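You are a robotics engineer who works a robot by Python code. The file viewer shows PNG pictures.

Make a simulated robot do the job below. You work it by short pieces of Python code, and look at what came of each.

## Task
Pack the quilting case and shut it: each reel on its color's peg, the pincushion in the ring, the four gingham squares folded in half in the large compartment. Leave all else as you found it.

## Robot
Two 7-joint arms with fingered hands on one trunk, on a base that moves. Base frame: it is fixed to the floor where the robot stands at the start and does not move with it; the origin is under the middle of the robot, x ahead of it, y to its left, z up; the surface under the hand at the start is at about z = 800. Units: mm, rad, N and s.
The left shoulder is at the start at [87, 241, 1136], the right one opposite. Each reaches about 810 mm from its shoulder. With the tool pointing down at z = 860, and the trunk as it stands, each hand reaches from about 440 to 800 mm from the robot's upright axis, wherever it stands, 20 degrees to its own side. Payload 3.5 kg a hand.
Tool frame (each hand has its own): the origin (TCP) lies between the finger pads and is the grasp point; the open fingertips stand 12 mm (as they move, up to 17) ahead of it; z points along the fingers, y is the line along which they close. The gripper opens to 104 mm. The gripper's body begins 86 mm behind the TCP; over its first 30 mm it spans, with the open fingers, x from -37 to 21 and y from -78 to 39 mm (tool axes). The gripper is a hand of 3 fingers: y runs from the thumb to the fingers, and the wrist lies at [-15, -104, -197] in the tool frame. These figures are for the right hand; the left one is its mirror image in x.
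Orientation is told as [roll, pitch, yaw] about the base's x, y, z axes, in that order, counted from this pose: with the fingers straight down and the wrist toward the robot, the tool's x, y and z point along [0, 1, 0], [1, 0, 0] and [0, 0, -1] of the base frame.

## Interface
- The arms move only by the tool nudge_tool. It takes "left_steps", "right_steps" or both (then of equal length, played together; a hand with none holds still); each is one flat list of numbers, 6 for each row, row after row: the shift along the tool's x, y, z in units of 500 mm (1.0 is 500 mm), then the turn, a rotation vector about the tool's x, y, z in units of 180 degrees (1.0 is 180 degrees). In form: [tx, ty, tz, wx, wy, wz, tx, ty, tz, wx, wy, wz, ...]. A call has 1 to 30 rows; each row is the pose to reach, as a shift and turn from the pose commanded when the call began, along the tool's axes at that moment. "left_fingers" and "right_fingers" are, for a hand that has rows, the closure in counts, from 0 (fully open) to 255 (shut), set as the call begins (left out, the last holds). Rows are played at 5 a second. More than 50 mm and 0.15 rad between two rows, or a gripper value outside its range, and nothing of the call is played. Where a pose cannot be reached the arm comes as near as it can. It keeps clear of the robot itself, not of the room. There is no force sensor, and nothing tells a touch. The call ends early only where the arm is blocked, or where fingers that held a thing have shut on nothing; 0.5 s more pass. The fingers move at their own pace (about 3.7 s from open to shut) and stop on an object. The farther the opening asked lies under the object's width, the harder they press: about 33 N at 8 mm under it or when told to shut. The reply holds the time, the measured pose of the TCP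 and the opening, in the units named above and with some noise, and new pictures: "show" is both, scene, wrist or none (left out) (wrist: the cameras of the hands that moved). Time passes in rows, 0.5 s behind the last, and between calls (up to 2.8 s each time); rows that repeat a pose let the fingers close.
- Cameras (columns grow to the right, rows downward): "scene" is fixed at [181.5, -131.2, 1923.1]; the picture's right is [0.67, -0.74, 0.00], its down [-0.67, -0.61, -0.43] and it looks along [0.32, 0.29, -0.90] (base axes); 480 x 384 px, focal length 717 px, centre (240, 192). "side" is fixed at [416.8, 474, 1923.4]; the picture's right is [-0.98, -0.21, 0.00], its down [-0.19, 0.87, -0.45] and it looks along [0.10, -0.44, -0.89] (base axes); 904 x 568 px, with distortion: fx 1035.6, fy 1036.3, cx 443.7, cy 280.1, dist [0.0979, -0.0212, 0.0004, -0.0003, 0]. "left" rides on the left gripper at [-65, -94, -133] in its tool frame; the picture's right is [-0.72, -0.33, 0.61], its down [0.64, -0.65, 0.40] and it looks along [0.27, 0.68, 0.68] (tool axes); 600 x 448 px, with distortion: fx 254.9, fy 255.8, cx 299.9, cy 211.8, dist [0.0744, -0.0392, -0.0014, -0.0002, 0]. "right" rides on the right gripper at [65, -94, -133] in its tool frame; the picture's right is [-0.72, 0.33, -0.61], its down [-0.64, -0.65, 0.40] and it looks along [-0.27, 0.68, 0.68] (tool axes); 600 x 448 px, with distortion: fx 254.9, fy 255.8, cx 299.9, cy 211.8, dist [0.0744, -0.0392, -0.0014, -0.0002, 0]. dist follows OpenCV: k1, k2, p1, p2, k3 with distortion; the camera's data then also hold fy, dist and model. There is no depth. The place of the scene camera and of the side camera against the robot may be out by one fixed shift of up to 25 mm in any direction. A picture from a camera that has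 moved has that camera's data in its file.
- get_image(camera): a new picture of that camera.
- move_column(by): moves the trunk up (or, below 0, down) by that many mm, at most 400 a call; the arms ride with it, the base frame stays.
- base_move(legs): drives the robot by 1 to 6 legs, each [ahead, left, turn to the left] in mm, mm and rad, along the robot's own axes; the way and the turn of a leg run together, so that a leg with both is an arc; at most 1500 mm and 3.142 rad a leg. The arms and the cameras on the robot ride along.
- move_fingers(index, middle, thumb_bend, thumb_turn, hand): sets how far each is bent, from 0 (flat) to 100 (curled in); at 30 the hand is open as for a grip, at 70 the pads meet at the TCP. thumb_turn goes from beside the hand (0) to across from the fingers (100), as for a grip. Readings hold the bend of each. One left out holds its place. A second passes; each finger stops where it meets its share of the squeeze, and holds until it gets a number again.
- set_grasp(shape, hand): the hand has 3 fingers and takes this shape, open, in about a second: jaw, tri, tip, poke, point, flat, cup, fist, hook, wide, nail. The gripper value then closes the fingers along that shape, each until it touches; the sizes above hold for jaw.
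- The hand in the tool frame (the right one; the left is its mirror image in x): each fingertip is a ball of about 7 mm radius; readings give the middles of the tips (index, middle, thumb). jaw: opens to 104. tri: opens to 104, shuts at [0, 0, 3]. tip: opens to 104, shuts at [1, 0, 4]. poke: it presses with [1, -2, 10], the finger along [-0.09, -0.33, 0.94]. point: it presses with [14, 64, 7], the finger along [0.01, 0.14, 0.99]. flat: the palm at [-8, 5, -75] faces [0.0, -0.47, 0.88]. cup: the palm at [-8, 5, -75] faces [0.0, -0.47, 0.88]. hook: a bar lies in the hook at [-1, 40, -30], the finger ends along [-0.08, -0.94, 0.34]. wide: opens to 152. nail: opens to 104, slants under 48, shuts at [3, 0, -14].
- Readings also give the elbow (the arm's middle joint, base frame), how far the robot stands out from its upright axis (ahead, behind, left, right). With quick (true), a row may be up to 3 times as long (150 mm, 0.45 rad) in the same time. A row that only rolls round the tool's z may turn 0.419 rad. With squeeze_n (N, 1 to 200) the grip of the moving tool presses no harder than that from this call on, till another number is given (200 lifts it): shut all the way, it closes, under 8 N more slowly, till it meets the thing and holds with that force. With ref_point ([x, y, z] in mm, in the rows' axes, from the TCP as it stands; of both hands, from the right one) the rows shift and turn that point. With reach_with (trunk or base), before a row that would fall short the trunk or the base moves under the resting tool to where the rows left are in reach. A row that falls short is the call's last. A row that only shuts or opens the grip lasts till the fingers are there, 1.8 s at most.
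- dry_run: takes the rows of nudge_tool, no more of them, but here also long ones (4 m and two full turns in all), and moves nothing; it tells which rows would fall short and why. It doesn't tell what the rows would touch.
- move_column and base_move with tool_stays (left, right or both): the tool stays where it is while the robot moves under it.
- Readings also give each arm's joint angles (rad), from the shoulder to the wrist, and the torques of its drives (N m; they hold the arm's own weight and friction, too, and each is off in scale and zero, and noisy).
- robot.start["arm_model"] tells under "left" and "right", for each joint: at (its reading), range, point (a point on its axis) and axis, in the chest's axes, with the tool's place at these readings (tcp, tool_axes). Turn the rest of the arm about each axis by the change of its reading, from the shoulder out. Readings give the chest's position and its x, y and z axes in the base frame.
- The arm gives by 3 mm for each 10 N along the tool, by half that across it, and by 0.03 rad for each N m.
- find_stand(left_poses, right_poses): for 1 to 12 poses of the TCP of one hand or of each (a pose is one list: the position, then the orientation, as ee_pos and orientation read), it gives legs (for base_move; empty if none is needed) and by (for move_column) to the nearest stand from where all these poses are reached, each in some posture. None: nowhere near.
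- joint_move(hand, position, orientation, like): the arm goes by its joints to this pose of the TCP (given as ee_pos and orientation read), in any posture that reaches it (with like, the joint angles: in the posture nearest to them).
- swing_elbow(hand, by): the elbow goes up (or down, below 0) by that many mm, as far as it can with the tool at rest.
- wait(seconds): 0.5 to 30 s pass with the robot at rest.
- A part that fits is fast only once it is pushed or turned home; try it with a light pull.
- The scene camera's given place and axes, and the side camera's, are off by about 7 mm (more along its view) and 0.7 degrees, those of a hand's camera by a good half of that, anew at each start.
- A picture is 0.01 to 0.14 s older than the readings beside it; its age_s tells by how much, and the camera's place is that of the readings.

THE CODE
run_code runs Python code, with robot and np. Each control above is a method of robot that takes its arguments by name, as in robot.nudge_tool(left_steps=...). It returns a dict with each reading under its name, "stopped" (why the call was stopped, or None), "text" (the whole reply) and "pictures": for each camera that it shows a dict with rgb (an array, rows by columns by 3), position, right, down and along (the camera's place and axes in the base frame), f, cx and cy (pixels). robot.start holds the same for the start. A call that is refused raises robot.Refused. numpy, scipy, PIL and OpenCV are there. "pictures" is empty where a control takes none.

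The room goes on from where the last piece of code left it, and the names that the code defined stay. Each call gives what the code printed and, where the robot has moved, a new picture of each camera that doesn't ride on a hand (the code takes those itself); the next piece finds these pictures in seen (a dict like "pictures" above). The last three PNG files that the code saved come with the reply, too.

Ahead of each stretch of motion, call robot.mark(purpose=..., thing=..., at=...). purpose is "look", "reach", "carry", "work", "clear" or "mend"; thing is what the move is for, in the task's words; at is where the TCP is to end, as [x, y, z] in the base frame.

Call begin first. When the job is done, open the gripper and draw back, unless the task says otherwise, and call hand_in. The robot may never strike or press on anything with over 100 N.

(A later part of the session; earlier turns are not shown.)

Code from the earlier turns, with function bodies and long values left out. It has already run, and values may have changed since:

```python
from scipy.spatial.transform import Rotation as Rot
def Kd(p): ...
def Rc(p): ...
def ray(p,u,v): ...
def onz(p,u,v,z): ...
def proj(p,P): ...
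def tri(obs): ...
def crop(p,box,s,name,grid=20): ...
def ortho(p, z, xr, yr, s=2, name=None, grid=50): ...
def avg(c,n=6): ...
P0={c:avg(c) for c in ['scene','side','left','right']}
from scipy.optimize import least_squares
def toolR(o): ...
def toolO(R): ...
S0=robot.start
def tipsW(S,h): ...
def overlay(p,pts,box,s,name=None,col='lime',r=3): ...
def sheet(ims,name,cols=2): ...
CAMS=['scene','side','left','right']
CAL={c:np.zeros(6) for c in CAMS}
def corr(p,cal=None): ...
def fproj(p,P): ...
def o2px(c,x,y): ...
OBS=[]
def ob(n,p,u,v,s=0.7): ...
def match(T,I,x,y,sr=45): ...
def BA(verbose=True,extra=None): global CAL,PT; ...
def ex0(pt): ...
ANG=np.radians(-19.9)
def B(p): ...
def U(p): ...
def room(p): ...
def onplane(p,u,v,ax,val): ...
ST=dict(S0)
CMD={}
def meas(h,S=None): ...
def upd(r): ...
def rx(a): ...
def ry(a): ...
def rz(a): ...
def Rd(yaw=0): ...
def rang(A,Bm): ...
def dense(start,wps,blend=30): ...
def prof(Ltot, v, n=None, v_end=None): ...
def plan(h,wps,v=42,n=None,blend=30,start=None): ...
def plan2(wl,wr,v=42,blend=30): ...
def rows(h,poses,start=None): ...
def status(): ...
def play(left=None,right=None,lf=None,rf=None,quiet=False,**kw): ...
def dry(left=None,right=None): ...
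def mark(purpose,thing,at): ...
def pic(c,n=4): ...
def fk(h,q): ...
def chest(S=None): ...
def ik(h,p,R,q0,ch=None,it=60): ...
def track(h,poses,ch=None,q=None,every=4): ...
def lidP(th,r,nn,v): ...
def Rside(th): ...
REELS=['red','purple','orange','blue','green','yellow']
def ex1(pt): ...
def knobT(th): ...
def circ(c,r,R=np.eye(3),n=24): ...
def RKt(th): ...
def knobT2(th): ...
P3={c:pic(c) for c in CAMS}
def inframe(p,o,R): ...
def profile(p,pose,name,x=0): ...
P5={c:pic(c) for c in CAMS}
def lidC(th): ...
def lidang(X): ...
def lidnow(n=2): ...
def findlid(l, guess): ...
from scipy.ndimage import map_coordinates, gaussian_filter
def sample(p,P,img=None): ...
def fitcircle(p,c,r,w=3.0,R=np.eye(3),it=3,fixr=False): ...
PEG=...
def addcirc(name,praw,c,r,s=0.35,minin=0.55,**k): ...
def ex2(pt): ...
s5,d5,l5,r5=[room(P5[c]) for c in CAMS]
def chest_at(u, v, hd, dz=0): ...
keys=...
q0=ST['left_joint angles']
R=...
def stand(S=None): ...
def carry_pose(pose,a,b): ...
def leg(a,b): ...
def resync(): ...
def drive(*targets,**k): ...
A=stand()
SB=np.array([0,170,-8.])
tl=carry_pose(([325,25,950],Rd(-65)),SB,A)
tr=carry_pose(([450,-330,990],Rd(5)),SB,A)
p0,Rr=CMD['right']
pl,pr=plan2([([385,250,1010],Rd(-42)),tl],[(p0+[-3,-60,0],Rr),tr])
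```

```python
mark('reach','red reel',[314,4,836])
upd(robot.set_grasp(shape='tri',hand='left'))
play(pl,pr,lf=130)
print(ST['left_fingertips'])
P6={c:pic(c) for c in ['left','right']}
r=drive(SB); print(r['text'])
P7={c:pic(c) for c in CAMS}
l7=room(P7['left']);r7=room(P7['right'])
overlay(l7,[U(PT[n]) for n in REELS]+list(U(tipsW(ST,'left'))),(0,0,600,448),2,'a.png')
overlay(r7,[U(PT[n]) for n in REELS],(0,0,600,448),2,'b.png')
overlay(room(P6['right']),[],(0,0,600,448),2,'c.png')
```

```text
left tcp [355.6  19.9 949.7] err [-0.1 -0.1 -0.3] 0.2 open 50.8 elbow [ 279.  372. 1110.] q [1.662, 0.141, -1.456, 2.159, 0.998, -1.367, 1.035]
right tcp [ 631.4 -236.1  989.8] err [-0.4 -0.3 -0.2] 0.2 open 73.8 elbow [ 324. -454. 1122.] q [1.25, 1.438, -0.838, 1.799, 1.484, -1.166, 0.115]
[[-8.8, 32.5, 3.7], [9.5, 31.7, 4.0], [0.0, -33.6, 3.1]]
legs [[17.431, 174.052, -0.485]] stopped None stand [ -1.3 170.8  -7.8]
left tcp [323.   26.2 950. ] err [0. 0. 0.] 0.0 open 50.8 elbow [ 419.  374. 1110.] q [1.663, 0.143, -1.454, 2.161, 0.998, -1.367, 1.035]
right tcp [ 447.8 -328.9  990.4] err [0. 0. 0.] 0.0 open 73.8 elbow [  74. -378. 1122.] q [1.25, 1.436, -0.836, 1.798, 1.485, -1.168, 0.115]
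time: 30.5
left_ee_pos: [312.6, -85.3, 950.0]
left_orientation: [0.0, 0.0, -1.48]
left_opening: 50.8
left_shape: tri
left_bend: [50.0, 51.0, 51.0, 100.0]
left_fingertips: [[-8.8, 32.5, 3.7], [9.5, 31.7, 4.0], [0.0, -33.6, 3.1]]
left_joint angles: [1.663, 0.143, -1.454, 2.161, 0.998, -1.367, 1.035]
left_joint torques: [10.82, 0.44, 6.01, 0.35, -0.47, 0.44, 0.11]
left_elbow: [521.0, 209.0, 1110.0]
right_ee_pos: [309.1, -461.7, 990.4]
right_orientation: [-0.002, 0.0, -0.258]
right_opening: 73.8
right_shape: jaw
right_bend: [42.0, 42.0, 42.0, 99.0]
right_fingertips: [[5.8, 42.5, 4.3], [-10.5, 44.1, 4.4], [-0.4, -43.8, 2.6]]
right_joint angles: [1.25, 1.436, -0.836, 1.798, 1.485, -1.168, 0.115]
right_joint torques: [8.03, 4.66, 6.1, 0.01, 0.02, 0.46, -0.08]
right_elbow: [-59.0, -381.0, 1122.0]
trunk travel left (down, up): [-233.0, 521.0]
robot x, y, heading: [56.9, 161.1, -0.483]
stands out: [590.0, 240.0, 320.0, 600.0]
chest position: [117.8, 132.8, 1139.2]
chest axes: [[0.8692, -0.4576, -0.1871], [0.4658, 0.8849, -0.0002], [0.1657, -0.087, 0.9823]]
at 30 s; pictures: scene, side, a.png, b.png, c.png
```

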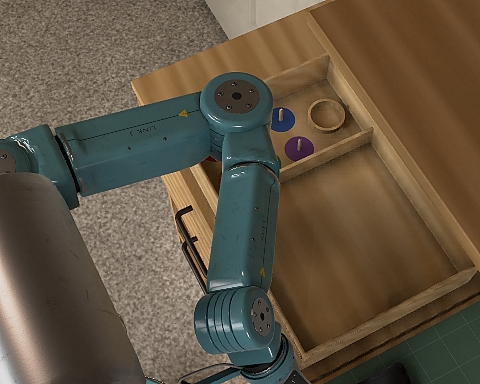

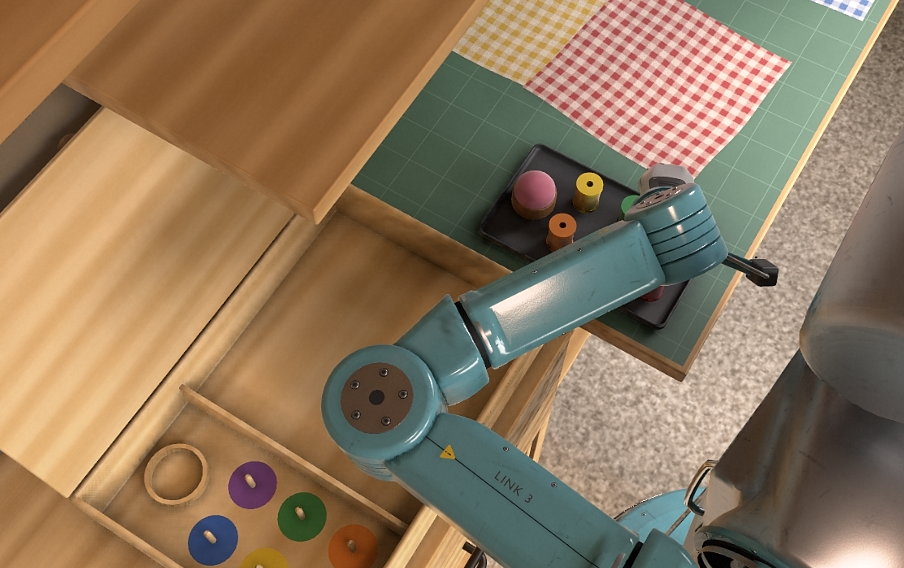

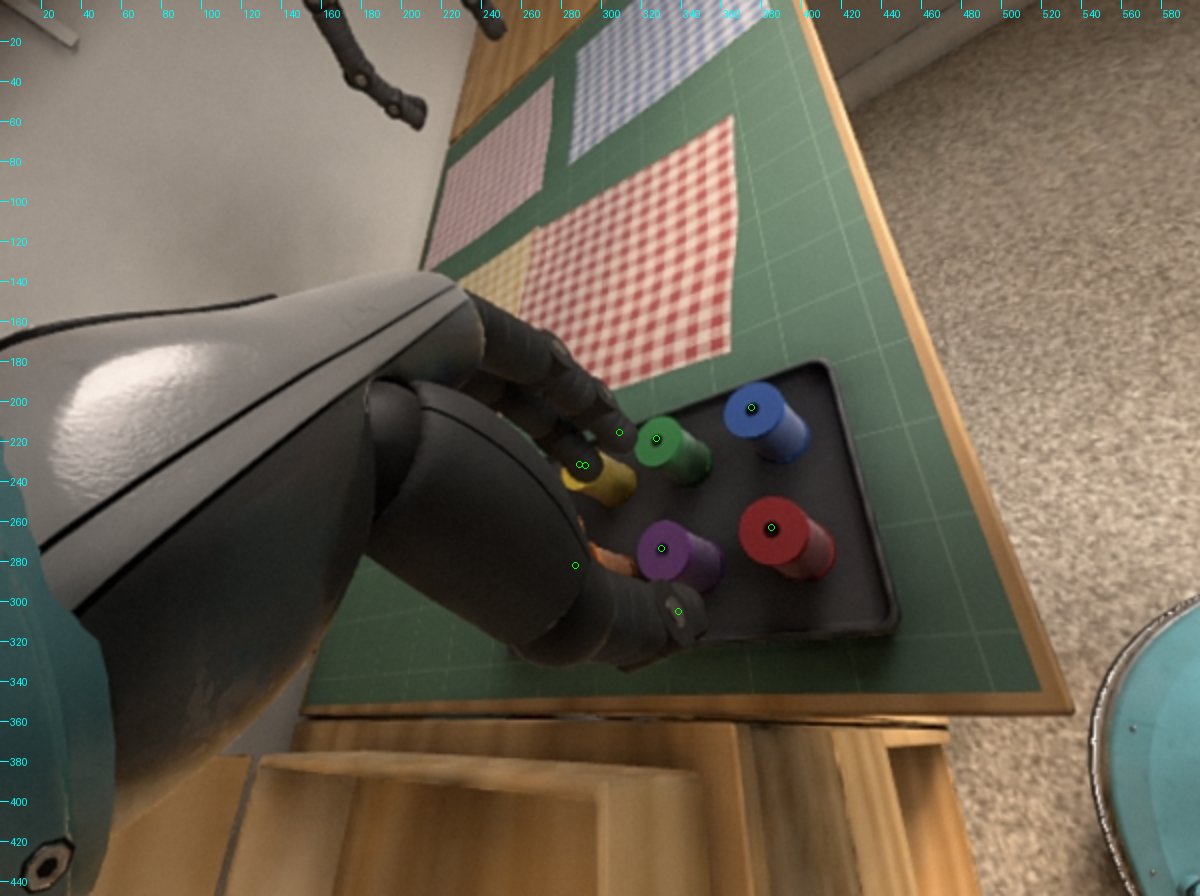

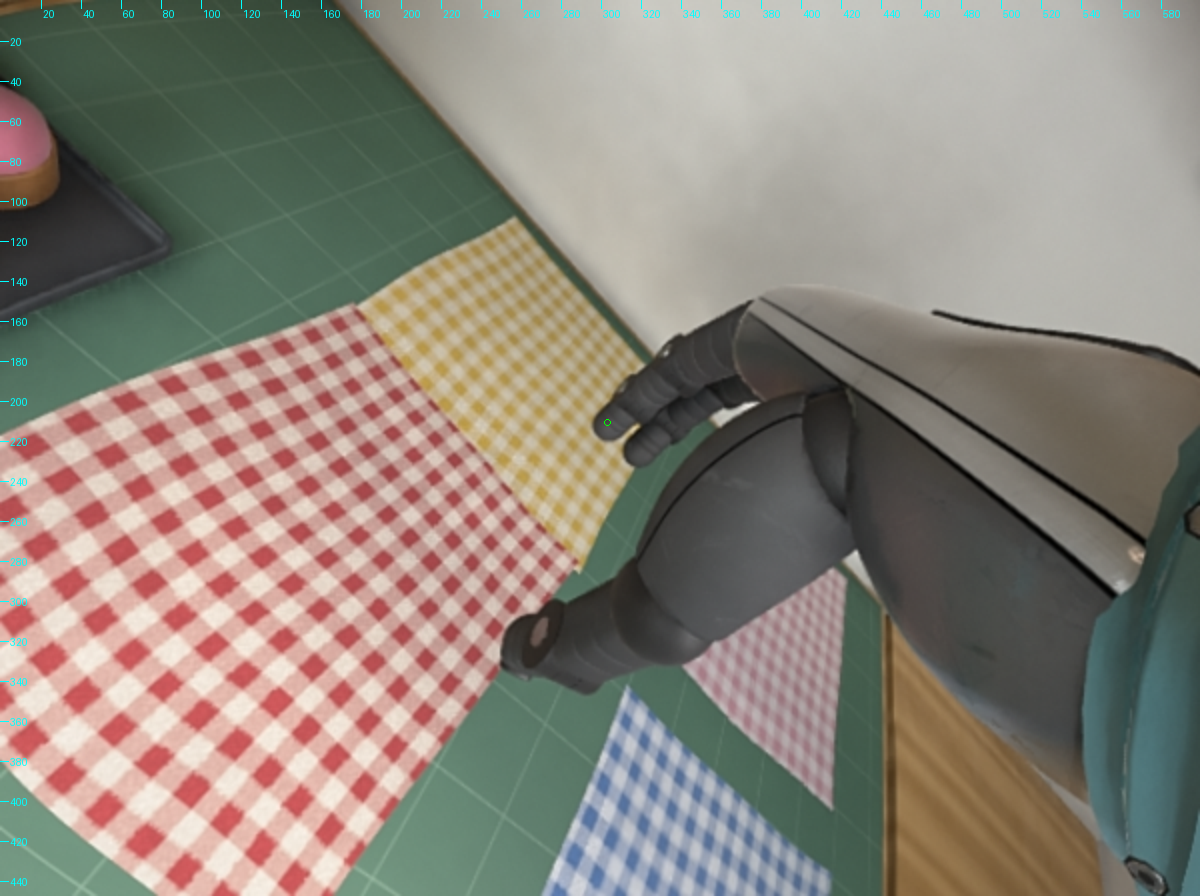

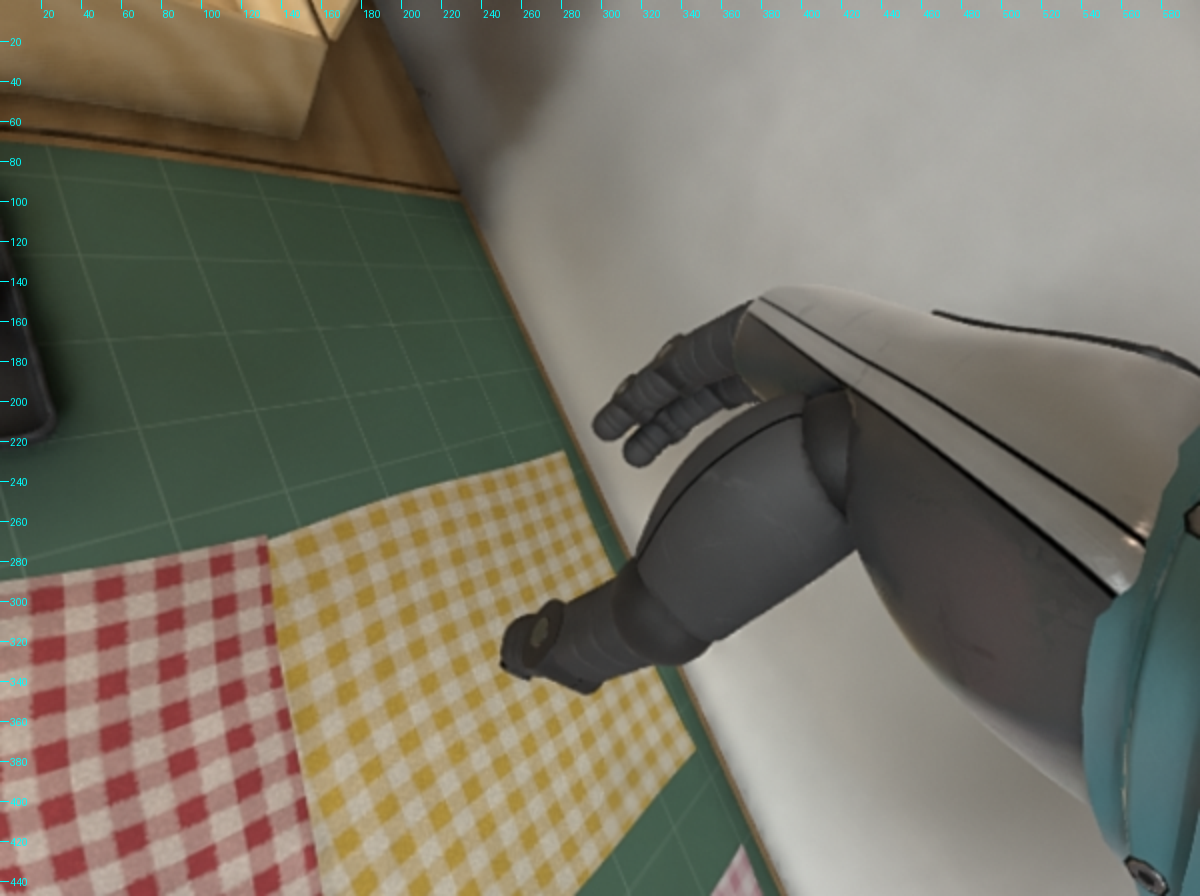

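```python
for n in ['red','blue','green','purple']: print(n,fitcircle(l7,U(PT[n]),16.1,w=2.5),U(PT[n]).round(1))
REEL={n:U(PT[n]).copy() for n in REELS}; PEGP={n:U(PT['peg_'+n]).copy() for n in REELS}; print(REEL,PEGP)
RP=Rd(-65); ZG=838.5
def gpose(n): return np.array([*REEL[n][:2],ZG])-0.7*RP[:,1]
g=gpose('red')
mark('reach','red reel',g)
play(left=plan('left',[(g+[0,0,45],RP),(g,RP)],v=32,blend=20),lf=138)
Pa=pic('left',2)
play(left=[CMD['left']],lf=255,squeeze_n=10)
print(ST['left_fingertips'])
Pb=pic('left',2)
sheet([overlay(room(p),np.vstack([circ(REEL['red'],16.1),circ(REEL['red']-[0,0,43],16.1)]),(240,170,420,340),5,r=1.5) for p in (Pa,Pb)],'a.png')
```

```text
red (array([313.973,   4.695, 845.77 ]), np.float64(16.098027220300455), np.float64(0.89), 0.17) [314.2   3.6 845.8]
blue (array([313.883, -61.352, 845.742]), np.float64(16.210637827374583), np.float64(0.89), 0.19) [314.  -62.7 845.7]
green (array([373.638, -61.231, 845.78 ]), np.float64(16.073488126379974), np.float64(0.82), 0.25) [374.1 -62.8 845.8]
purple (array([373.675,   4.406, 845.741]), np.float64(16.125711691042184), np.float64(0.86), 0.24) [374.2   3.4 845.7]
{'red': array([314.193,   3.584, 845.77 ]), 'purple': array([374.167,   3.382, 845.741]), 'orange': array([434.387,   3.232, 845.73 ]), 'blue': array([314.004, -62.673, 845.742]), 'green': array([374.138, -62.83 , 845.78 ]), 'yellow': array([434.219, -62.899, 845.761])} {'red': array([440.508, 505.111, 804.776]), 'purple': array([570.807, 437.054, 804.787]), 'orange': array([440.631, 437.078, 804.784]), 'blue': array([570.79 , 505.02 , 804.769]), 'green': array([505.706, 437.067, 804.796]), 'yellow': array([505.694, 504.965, 804.78 ])}
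left tcp [313.7   4.2 838.3] err [-0.2  0.  -0.2] 0.2 open 47.2 elbow [ 403.  358. 1043.] q [1.459, 0.082, -1.693, 2.04, 0.682, -1.236, 1.073]
right tcp [ 447.7 -328.9  990.2] err [-0.1  0.1 -0.2] 0.0 open 73.8 elbow [  74. -377. 1122.] q [1.25, 1.436, -0.838, 1.798, 1.485, -1.166, 0.115]
left tcp [313.9   4.2 838.9] err [ 0.  -0.   0.4] 0.1 open 23.0 elbow [ 403.  358. 1043.] q [1.459, 0.084, -1.691, 2.04, 0.682, -1.237, 1.073]
right tcp [ 447.7 -328.9  990.3] err [-0.1  0.1 -0.1] 0.0 open 73.8 elbow [  74. -377. 1122.] q [1.25, 1.436, -0.838, 1.798, 1.485, -1.166, 0.115]
[[-8.2, 16.4, 3.9], [8.9, 17.4, 3.3], [0.5, -22.2, 2.6]]
at 34 s; pictures: scene, side, a.png
```

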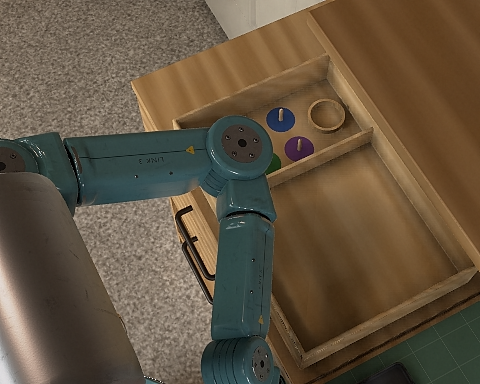

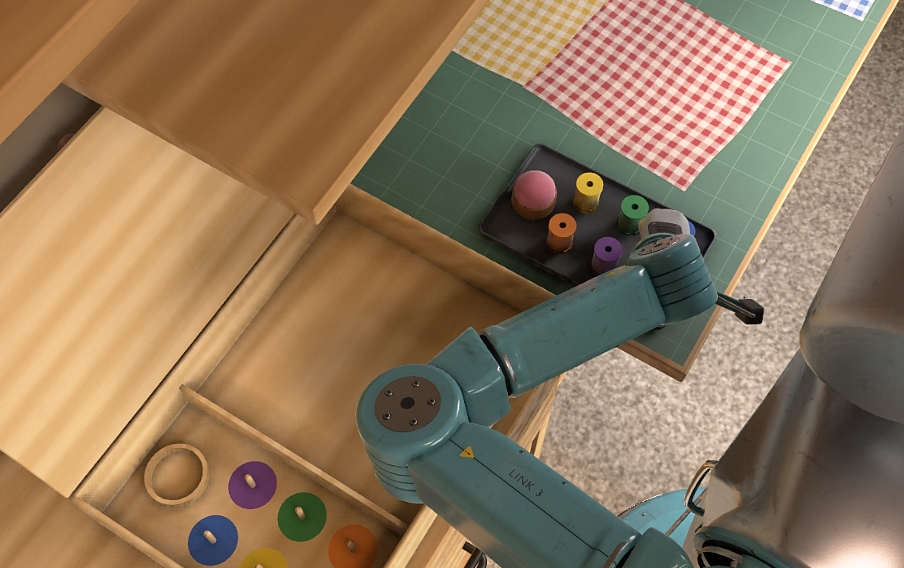

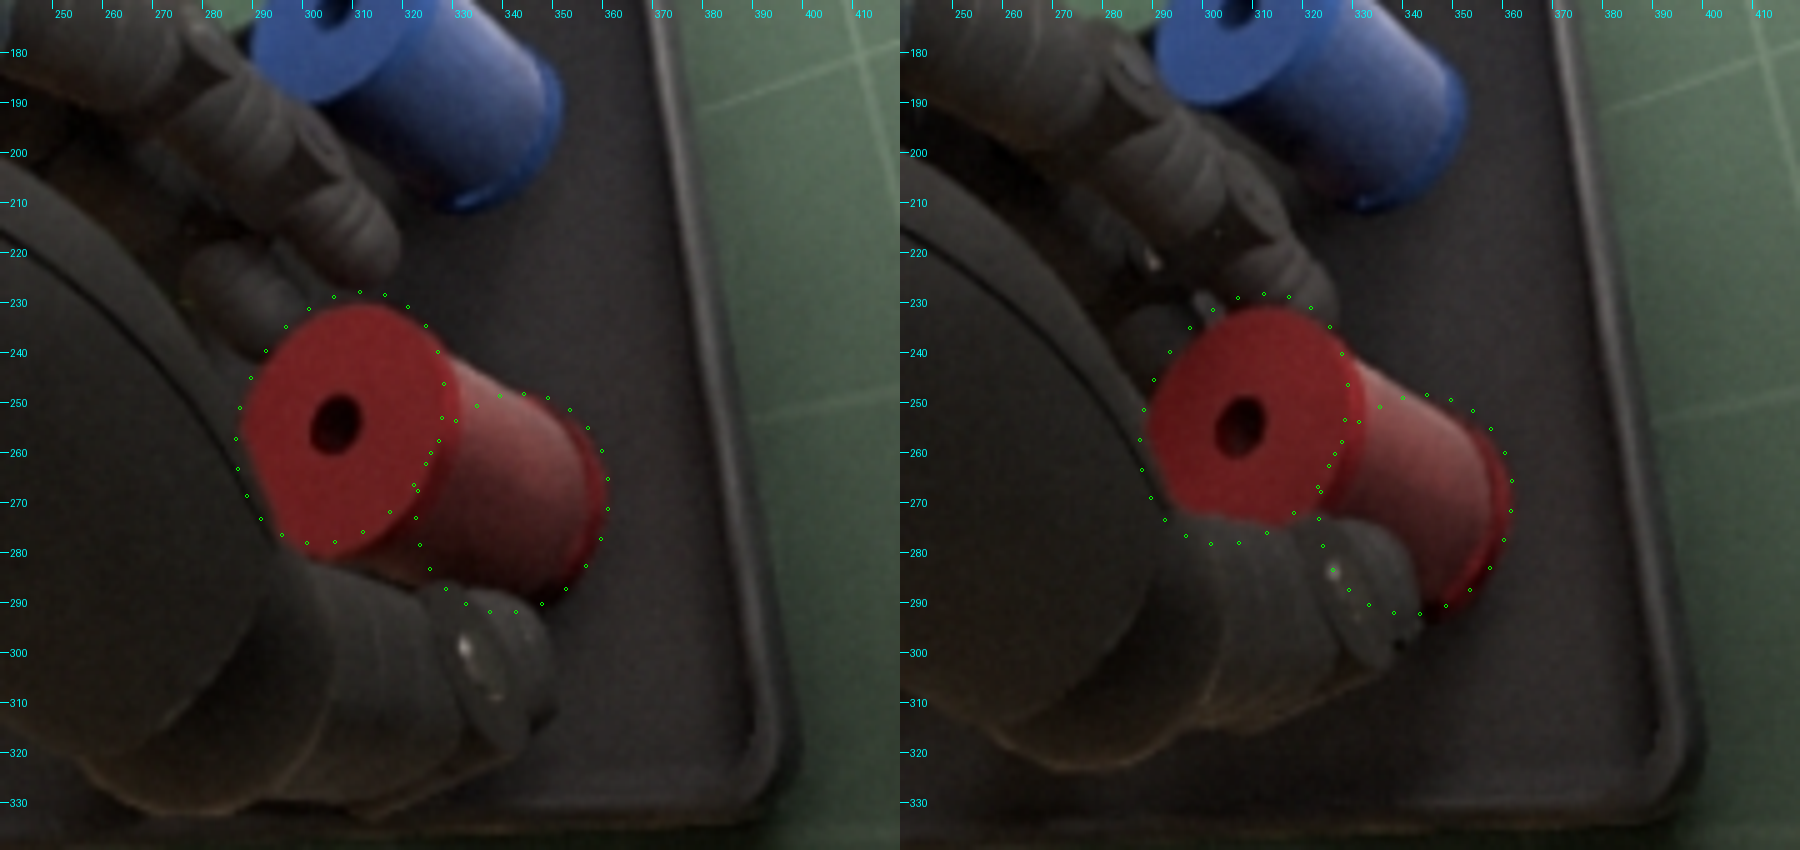

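```python
RQ=Rd(-32)
def toolcam(praw,h='left'):
    # camera in the tool frame, from the mount and its correction
    p=room(praw); o,R=praw['tool']; return inframe(p,o,R)
MOUNT={}
for h,ps in (('left',[(P0['left'],meas('left',S0))]),('right',[(P0['right'],meas('right',S0))])): pass
def pic(c,n=3):
    p=avg(c,n); p['cam']=c
    if c in CMD: p['tool']=CMD[c]; p['meas']=meas(c)
    return p
def carry_to(n,off):
    p0=CMD['left'][0]; t=np.array([*PEGP[n][:2],0])-RQ@np.array([off[0],off[1],0])
    mark('carry',n+' reel',[t[0],t[1],840])
    w=[(np.array([p0[0],p0[1],905]),RP),(np.array([p0[0]+5,max(p0[1]+45,40),948]),Rd(-62)),(np.array([t[0],t[1]-25,950]),RQ),(np.array([t[0],t[1],920]),RQ),(np.array([t[0],t[1],884]),RQ)]
    return plan('left',w,v=45,blend=22)
pl=carry_to('red',[0.4,-0.4]); print(len(pl)); print(np.array([p for p,R in pl]).round().tolist())
play(left=pl); print(ST['left_fingertips'])
Pc=pic('left',4); lc=room(Pc)
o,R=CMD['left']
for n in REELS: print(n,fitcircle(lc,PEGP[n],25.8),PEGP[n].round(1))
top=o+R@[0.4,-0.4,-7.3]
print('top',fitcircle(lc,top,16.1,w=2.5),'hole',fitcircle(lc,top,3.7,w=2.5),top)
overlay(lc,np.vstack([circ(top,16.1),circ(top-[0,0,42],16.1),circ(PEGP['red'],25.8),[PEGP['red']+[0,0,32]]]),(220,170,450,370),6,'a.png',r=1.5)
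overlay(lc,[],(0,0,600,448),2,'b.png')
```

```text
17
[[314.0, 4.0, 854.0], [314.0, 4.0, 888.0], [316.0, 23.0, 923.0], [321.0, 57.0, 946.0], [333.0, 98.0, 948.0], [344.0, 140.0, 948.0], [356.0, 181.0, 949.0], [368.0, 223.0, 949.0], [380.0, 264.0, 949.0], [392.0, 306.0, 949.0], [403.0, 348.0, 949.0], [415.0, 389.0, 950.0], [427.0, 431.0, 950.0], [438.0, 472.0, 948.0], [441.0, 500.0, 921.0], [441.0, 505.0, 895.0], [441.0, 505.0, 884.0]]
STOPPED None
time: 35.8
left_ee_pos: [386.2, 32.7, 948.4]
left_orientation: [-0.003, 0.0, -1.292]
left_opening: 23.8
left_shape: tri
left_bend: [62.0, 63.0, 59.0, 100.0]
left_fingertips: [[-8.2, 16.4, 3.9], [9.1, 16.9, 3.4], [0.4, -20.9, 3.0]]
left_joint angles: [1.632, 0.627, -1.403, 2.513, 1.019, -1.391, 1.086]
left_joint torques: [10.3, 0.59, 5.05, 0.38, -0.42, 0.29, 0.16]
left_elbow: [549.0, 352.0, 1107.0]
left hand out of reach, approached as far as the arm can: row 7 (row 7: joint 4 at its end (1 is at the shoulder); short by 19.0 mm and 0.017 rad)
right_ee_pos: [308.7, -462.0, 990.1]
right_orientation: [0.0, 0.0, -0.26]
right_opening: 73.8
right_shape: jaw
right_bend: [42.0, 42.0, 42.0, 99.0]
right_fingertips: [[5.8, 42.5, 4.3], [-10.5, 44.1, 4.4], [-0.4, -43.8, 2.6]]
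right_joint angles: [1.25, 1.436, -0.836, 1.798, 1.485, -1.166, 0.115]
right_joint torques: [8.12, 4.43, 5.86, 0.14, -0.09, 0.47, -0.1]
right_elbow: [-59.0, -380.0, 1122.0]
left joints allow a turn about the tool's z of: [4.014, 0.0]
trunk travel left (down, up): [-233.0, 521.0]
robot x, y, heading: [57.1, 161.4, -0.483]
stands out: [590.0, 240.0, 460.0, 600.0]
chest position: [117.7, 132.5, 1139.2]
chest axes: [[0.869, -0.458, -0.1871], [0.4663, 0.8846, 0.0004], [0.1654, -0.0876, 0.9823]]
left tcp [352.  162.2 948.4] err [ -88.6 -342.4   64.4] 22.1 open 23.8 elbow [ 396.  518. 1107.] q [1.632, 0.627, -1.403, 2.513, 1.019, -1.391, 1.086]
right tcp [ 447.5 -329.3  990.1] err [-0.3 -0.4 -0.3] 0.2 open 73.8 elbow [  74. -377. 1122.] q [1.25, 1.436, -0.836, 1.798, 1.485, -1.166, 0.115]
Traceback (most recent call last):
  File "code27", line 18, in <module>
    play(left=pl); print(ST['left_fingertips'])
    ~~~~^^^^^^^^^
  File "code7", line 66, in play
    print('STOPPED',r['stopped']); print(r['text']); status(); raise RuntimeError('move ended short')
                                                               ^^^^^^^^^^^^^^^^^^^^^^^^^^^^^^^^^^^^^^
RuntimeError: move ended short
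at 36 s; pictures: scene, side
```

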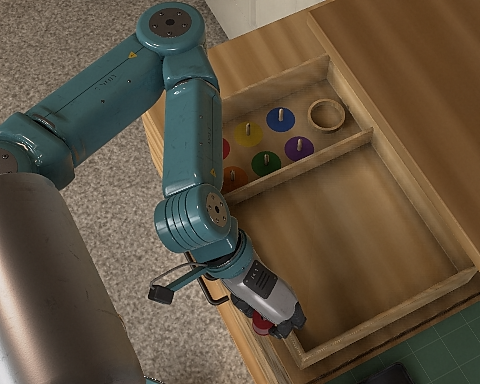

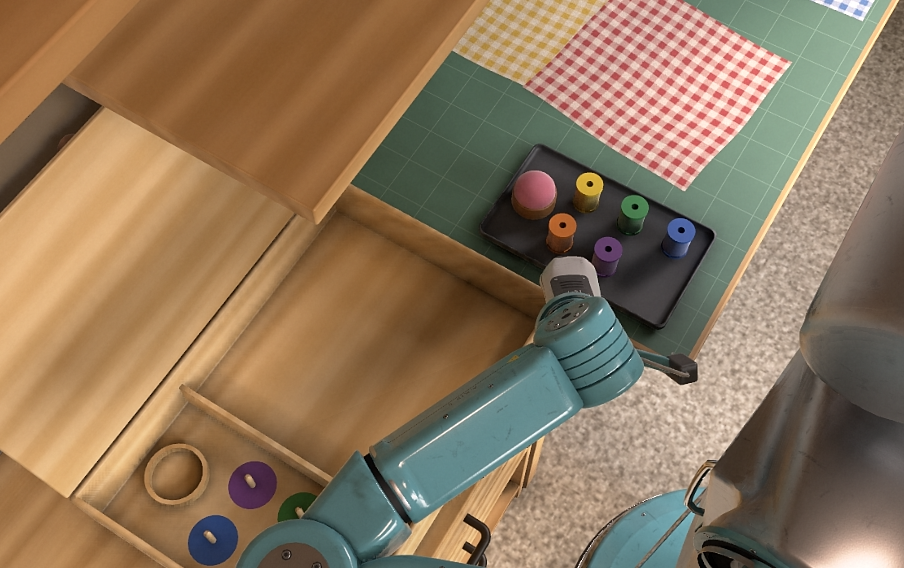

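```python
resync()
r=robot.dry_run(left_steps=[0.]*6); print(r['text'], tipsW(ST,'left').round(1))
def check(h,poses,ch=None,q=None,verbose=False):
    q=np.array(ST[h+'_joint angles'] if q is None else q); worst=0; ch=ch or chest(); sh=ch[0]+ch[1]@[20,240.5*(1 if h=='left' else -1),0]; ds=[];Q=[];E=[];W=[]
    for p,R in poses:
        q,e,pts=ik(h,p,R,q,ch); worst=max(worst,e); ds.append(np.linalg.norm(pts[5]-sh)); Q.append(q);E.append(pts[3]);W.append(pts[5])
    Q=np.array(Q);E=np.array(E);W=np.array(W)
    if verbose or worst>1: print(h,'worst',round(worst,1),'wrist dist',round(min(ds)),round(max(ds)),'qmin',Q.min(0).round(2),'qmax',Q.max(0).round(2),'elbow z',E[:,2].min().round(),E[:,2].max().round(),'wrist zmax',W[:,2].max().round())
    return worst
def safe(left=None,right=None,**k):
    n=len(left or right); idx=np.unique(np.linspace(0,n-1,min(30,n)).round().astype(int)); a={}
    if left: a['left_steps']=rows('left',[left[i] for i in idx])
    if right: a['right_steps']=rows('right',[right[i] for i in idx])
    t=robot.dry_run(**a)['text']
    if 'every row is in reach' not in t: print(t); raise RuntimeError('not in reach; nothing moved')
    return play(left,right,**k)
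t=np.array([*PEGP['red'][:2],0])-RQ@np.array([0.4,-0.4,0])
pl=plan('left',[([440,260,945],Rd(-48)),([462,400,942],Rd(-35)),([t[0]+4,t[1]-20,942],RQ),([t[0],t[1],918],RQ),([t[0],t[1],884],RQ)],v=45,blend=22)
check('left',pl,verbose=True); dry(pl)
```

```text
every row is in reach
left fingertips at the last pose, as now bent (base frame): [[382.0, 14.0, 945.0], [400.0, 19.0, 946.0], [380.0, 53.0, 946.0]] [[382.8  14.7 944.5]
 [399.6  19.  945. ]
 [380.8  52.9 945.4]]
left worst 5.7 wrist dist 243 302 qmin [ 1.47  0.68 -1.54  2.25  1.05 -1.35  0.06] qmax [ 1.65  1.81 -1.37  2.48  1.5  -0.69  1.03] elbow z 1111.0 1149.0 wrist zmax 1146.0
every row is in reach
left fingertips at the last pose, as now bent (base frame): [[589.0, 306.0, 882.0], [603.0, 317.0, 883.0], [573.0, 341.0, 883.0]]
at 36 s; pictures: scene, side
```

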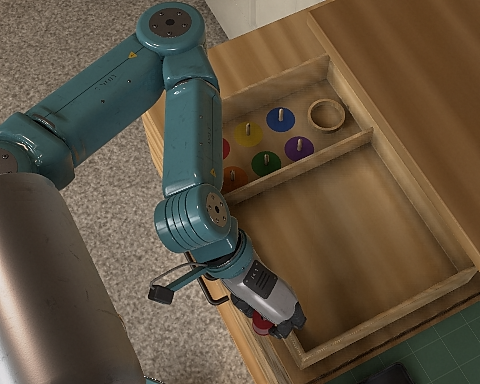

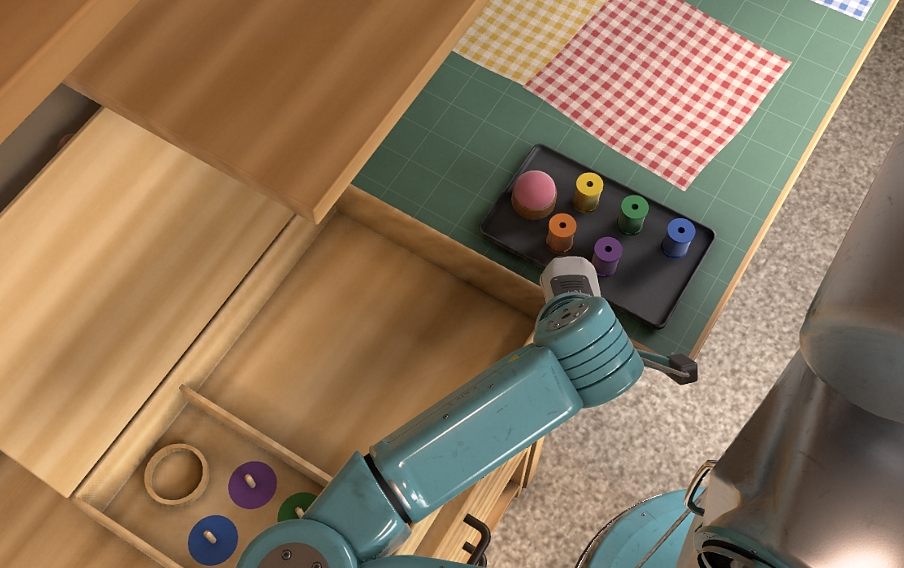

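```python
mark('carry','red reel',[t[0],t[1],840])
safe(left=pl); print(ST['left_fingertips'])
Pc=pic('left',4); lc=room(Pc)
o,R=meas('left')
for n in REELS:
    try: print(n,fitcircle(lc,PEGP[n],25.8),PEGP[n].round(1))
    except Exception as e: print(n,e)
top=o+R@[0.4,-0.4,-7.3]
print('top',fitcircle(lc,top,16.1,w=2.5),'hole',fitcircle(lc,top,3.7,w=2.5),top)
overlay(lc,np.vstack([circ(top,16.1),circ(top-[0,0,42],16.1),circ(PEGP['red'],25.8),[PEGP['red']+[0,0,32]]]),(220,170,450,370),6,'a.png',r=1.5)
overlay(lc,[],(0,0,600,448),2,'b.png')
```

```text
left tcp [440.  505.2 885.9] err [-0.6  0.7  1.9] 0.5 open 23.8 elbow [ 122.  703. 1150.] q [1.436, 1.799, -1.494, 2.257, 1.428, -0.702, 0.073]
right tcp [ 447.7 -328.9  990.4] err [0.1 0.5 0.3] 0.2 open 73.8 elbow [  74. -377. 1122.] q [1.251, 1.436, -0.836, 1.798, 1.485, -1.168, 0.115]
[[-8.2, 16.4, 3.9], [8.8, 17.1, 4.0], [-0.3, -22.6, 3.1]]
red (array([441.261, 505.492, 804.776]), np.float64(25.886954264834625), np.float64(0.67), 0.2) [440.5 505.1 804.8]
purple (array([571.863, 436.867, 804.787]), np.float64(25.81774237816598), np.float64(0.6), 0.21) [570.8 437.1 804.8]
orange (array([441.278, 437.103, 804.784]), np.float64(25.94969365124425), np.float64(0.85), 0.22) [440.6 437.1 804.8]
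blue (array([572.305, 506.053, 804.769]), np.float64(26.745393515337714), np.float64(0.35), 0.28) [570.8 505.  804.8]
green (array([506.631, 437.094, 804.796]), np.float64(25.934630138995615), np.float64(0.94), 0.19) [505.7 437.1 804.8]
yellow (array([509.118, 504.886, 804.78 ]), np.float64(24.955833403655582), np.float64(0.38), 0.32) [505.7 505.  804.8]
top (array([439.131, 505.546, 893.204]), np.float64(15.66844411756775), np.float64(0.71), 0.29) hole (array([439.265, 505.87 , 893.204]), np.float64(3.951166493977083), np.float64(1.0), 0.1) [439.903 505.736 893.204]
at 39 s; pictures: scene, side, a.png, b.png
```

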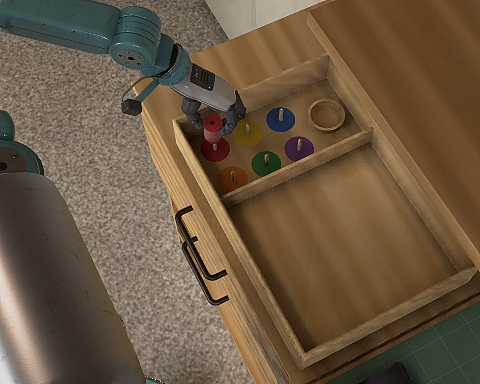

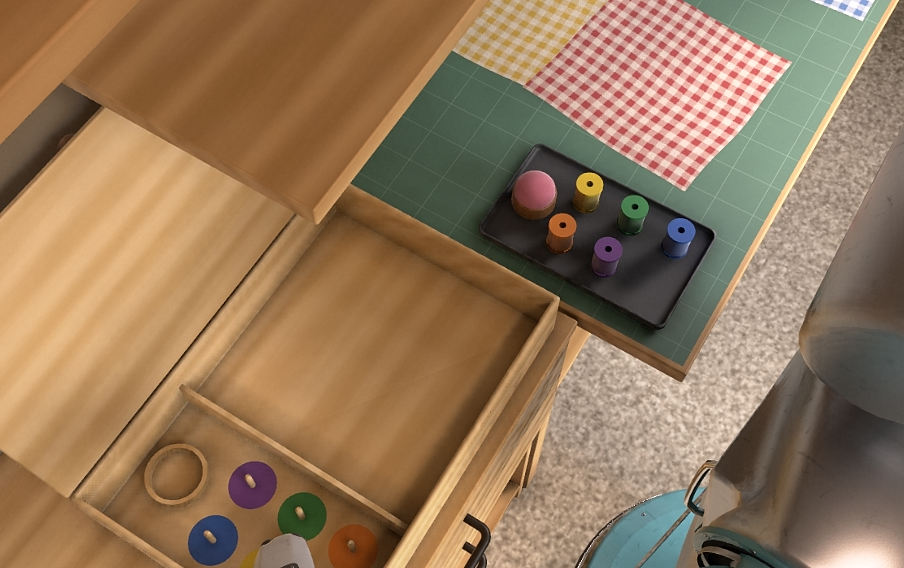

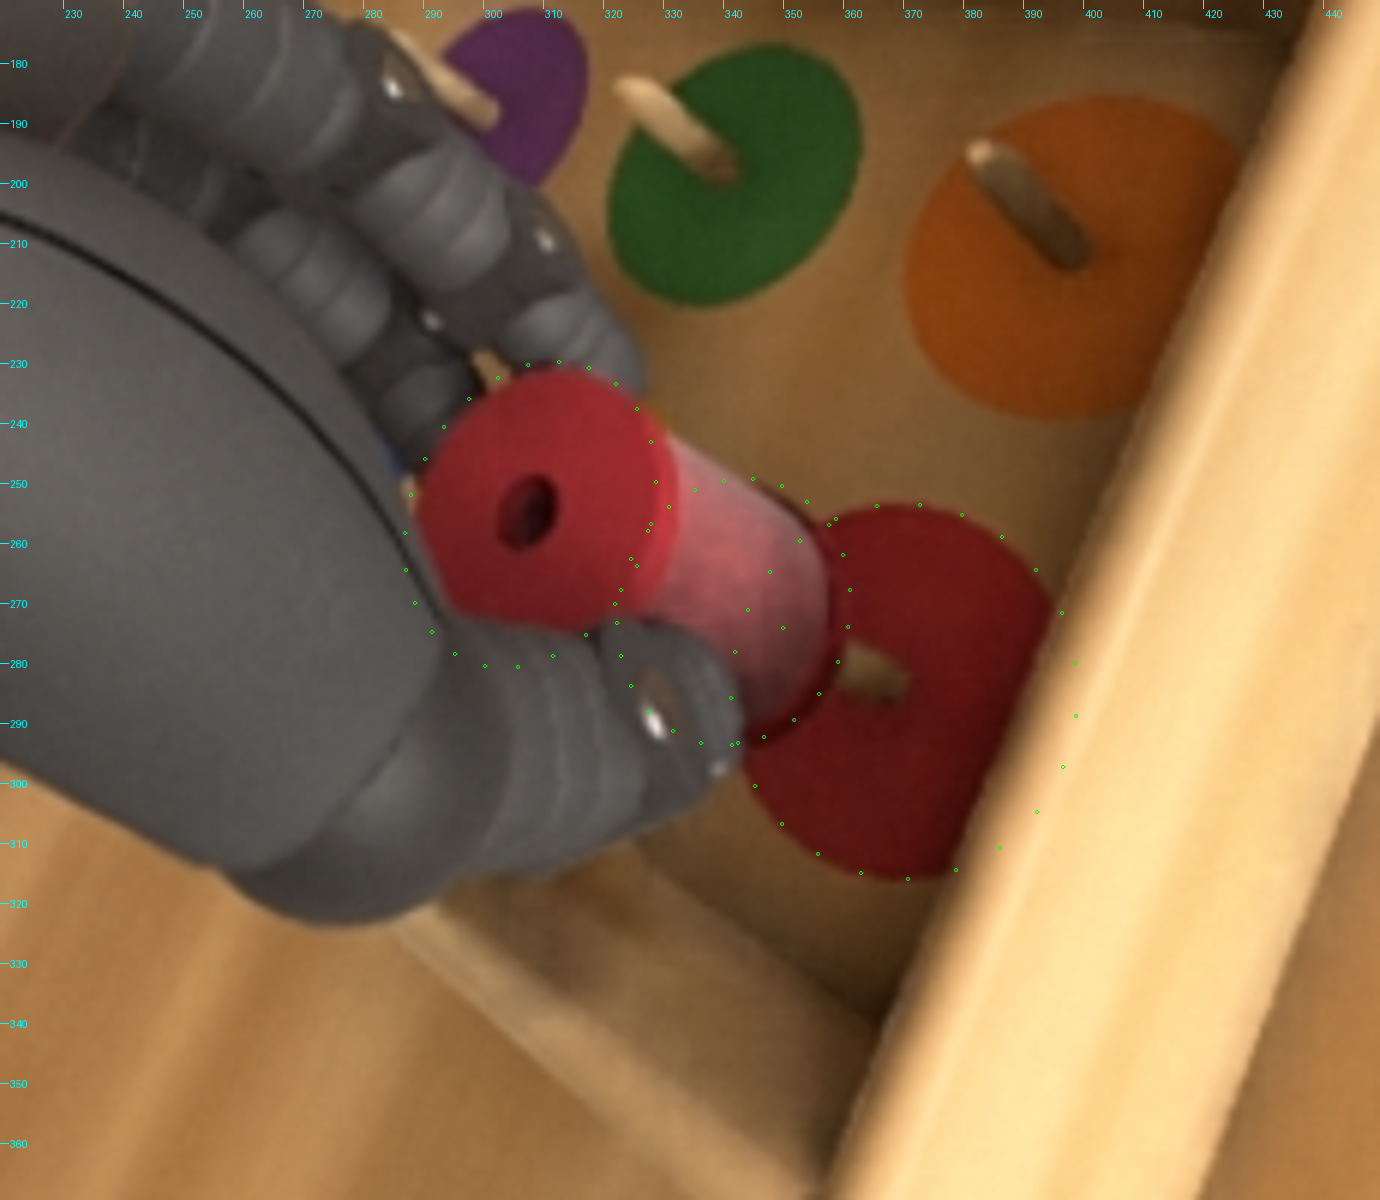

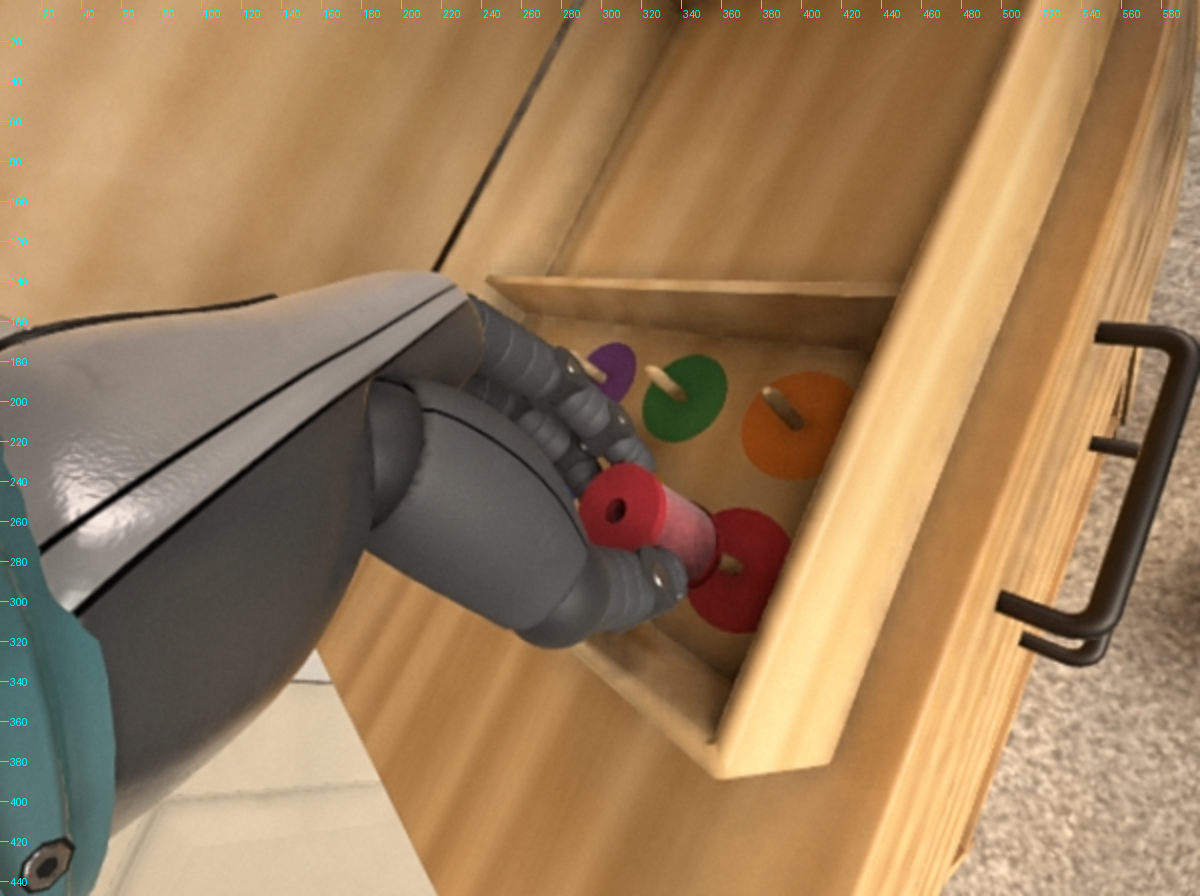

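```python
sp=room(pic('scene',5))
def both(c,r,cams,w=2.5):
    o=[]
    for p,rr in zip(cams,r):
        f=fitcircle(p,c,rr,w=w); o.append((p,*fproj(p,f[0])[0])); print('   ',f[0].round(2),round(f[1],1),f[2],f[3])
    return tri(o)
print('top',both(top,(3.9,16.1),(lc,sp)))
print('peg',both(PEGP['red'],(25.8,25.8),(lc,sp),3))
print('green',both(PEGP['green'],(25.8,25.8),(lc,sp),3))
for nm,p in (('before',Pa),('gripped',Pb)): print(nm,fitcircle(room(p),REEL['red']+[0,1,0],3.9,w=2.5))
print(Rot.from_matrix(meas('left')[1]@RQ.T).as_rotvec(degrees=True))
overlay(sp,np.vstack([circ(top,16.1),circ(top-[0,0,42],16.1),circ(PEGP['red'],25.8)]),(170,90,260,180),10,'a.png',r=1.5)
```

```text
[439.26 505.87 893.2 ] 4.0 1.0 0.1
    [438.95 503.94 893.2 ] 16.6 0.67 0.24
top (array([439.773, 505.415, 891.782]), [array([ 1.1, -0.3]), array([ 0.1, -0.4])])
    [441.26 505.49 804.78] 25.9 0.67 0.2
    [440.62 504.93 804.78] 25.8 0.81 0.21
peg (array([441.015, 505.319, 804.509]), [array([0.5, 0. ]), array([ 0.1, -0.2])])
    [506.63 437.09 804.8 ] 25.9 0.94 0.19
    [505.7  437.27 804.8 ] 25.7 0.81 0.23
green (array([505.774, 437.19 , 805.445]), [array([ 0.3, -0. ]), array([ 0.1, -0.2])])
before (array([314.009,   5.25 , 845.77 ]), np.float64(3.9080849086477327), np.float64(1.0), 0.08)
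gripped (array([313.909,   5.391, 845.77 ]), np.float64(3.9340450804456975), np.float64(1.0), 0.07)
[ 0.407  0.218 -0.125]
at 39 s; pictures: a.png
```

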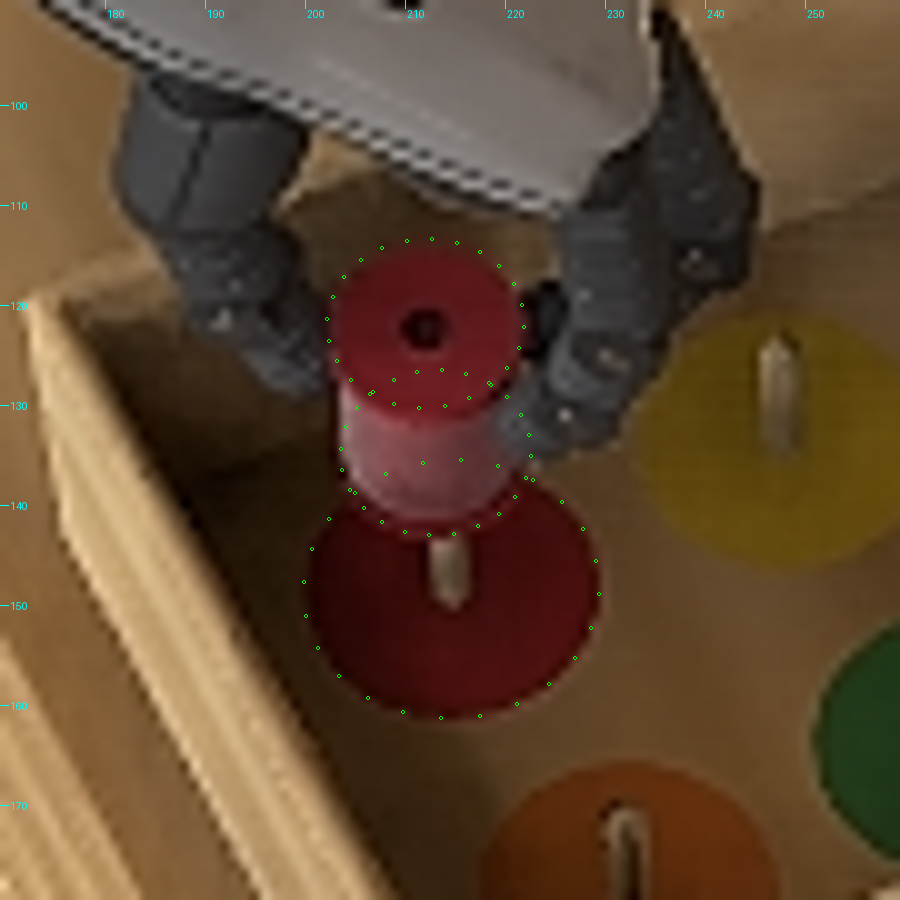

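```python
CMD['left']=meas('left')
t=np.array([441.3,505.2,0])
play(left=plan('left',[(t+[0,0,877],RQ),(t+[0,0,856],RQ)],v=9,blend=3))
print(ST['left_fingertips'],ST['left_joint torques'])
Pd=pic('left',2); ld=room(Pd); o,R=meas('left'); top=o+R@[0,-0.7,-6.5]
print(fitcircle(ld,top,3.9,w=2.5),top)
overlay(ld,np.vstack([circ(top,16.1),circ(top-[0,0,42],16.1)]),(220,170,450,370),5,'a.png',r=1.5)
```

```text
left tcp [441.4 504.8 855.9] err [ 0.1 -0.4 -0.1] 0.2 open 23.8 elbow [ 132.  703. 1147.] q [1.382, 1.768, -1.559, 2.229, 1.328, -0.599, 0.113]
right tcp [ 447.6 -328.9  990.3] err [0.1 0.4 0.2] 0.2 open 73.8 elbow [  74. -377. 1122.] q [1.251, 1.436, -0.836, 1.798, 1.485, -1.168, 0.115]
[[-8.2, 16.4, 3.9], [8.8, 17.1, 4.0], [-0.3, -22.6, 3.1]] [3.25, 4.22, 5.28, 0.52, -0.03, 0.73, 0.14]
(array([441.262, 505.391, 862.399]), np.float64(4.0159048804465485), np.float64(1.0), 0.1) [440.822 505.161 862.399]
at 40 s; pictures: scene, side, a.png
```

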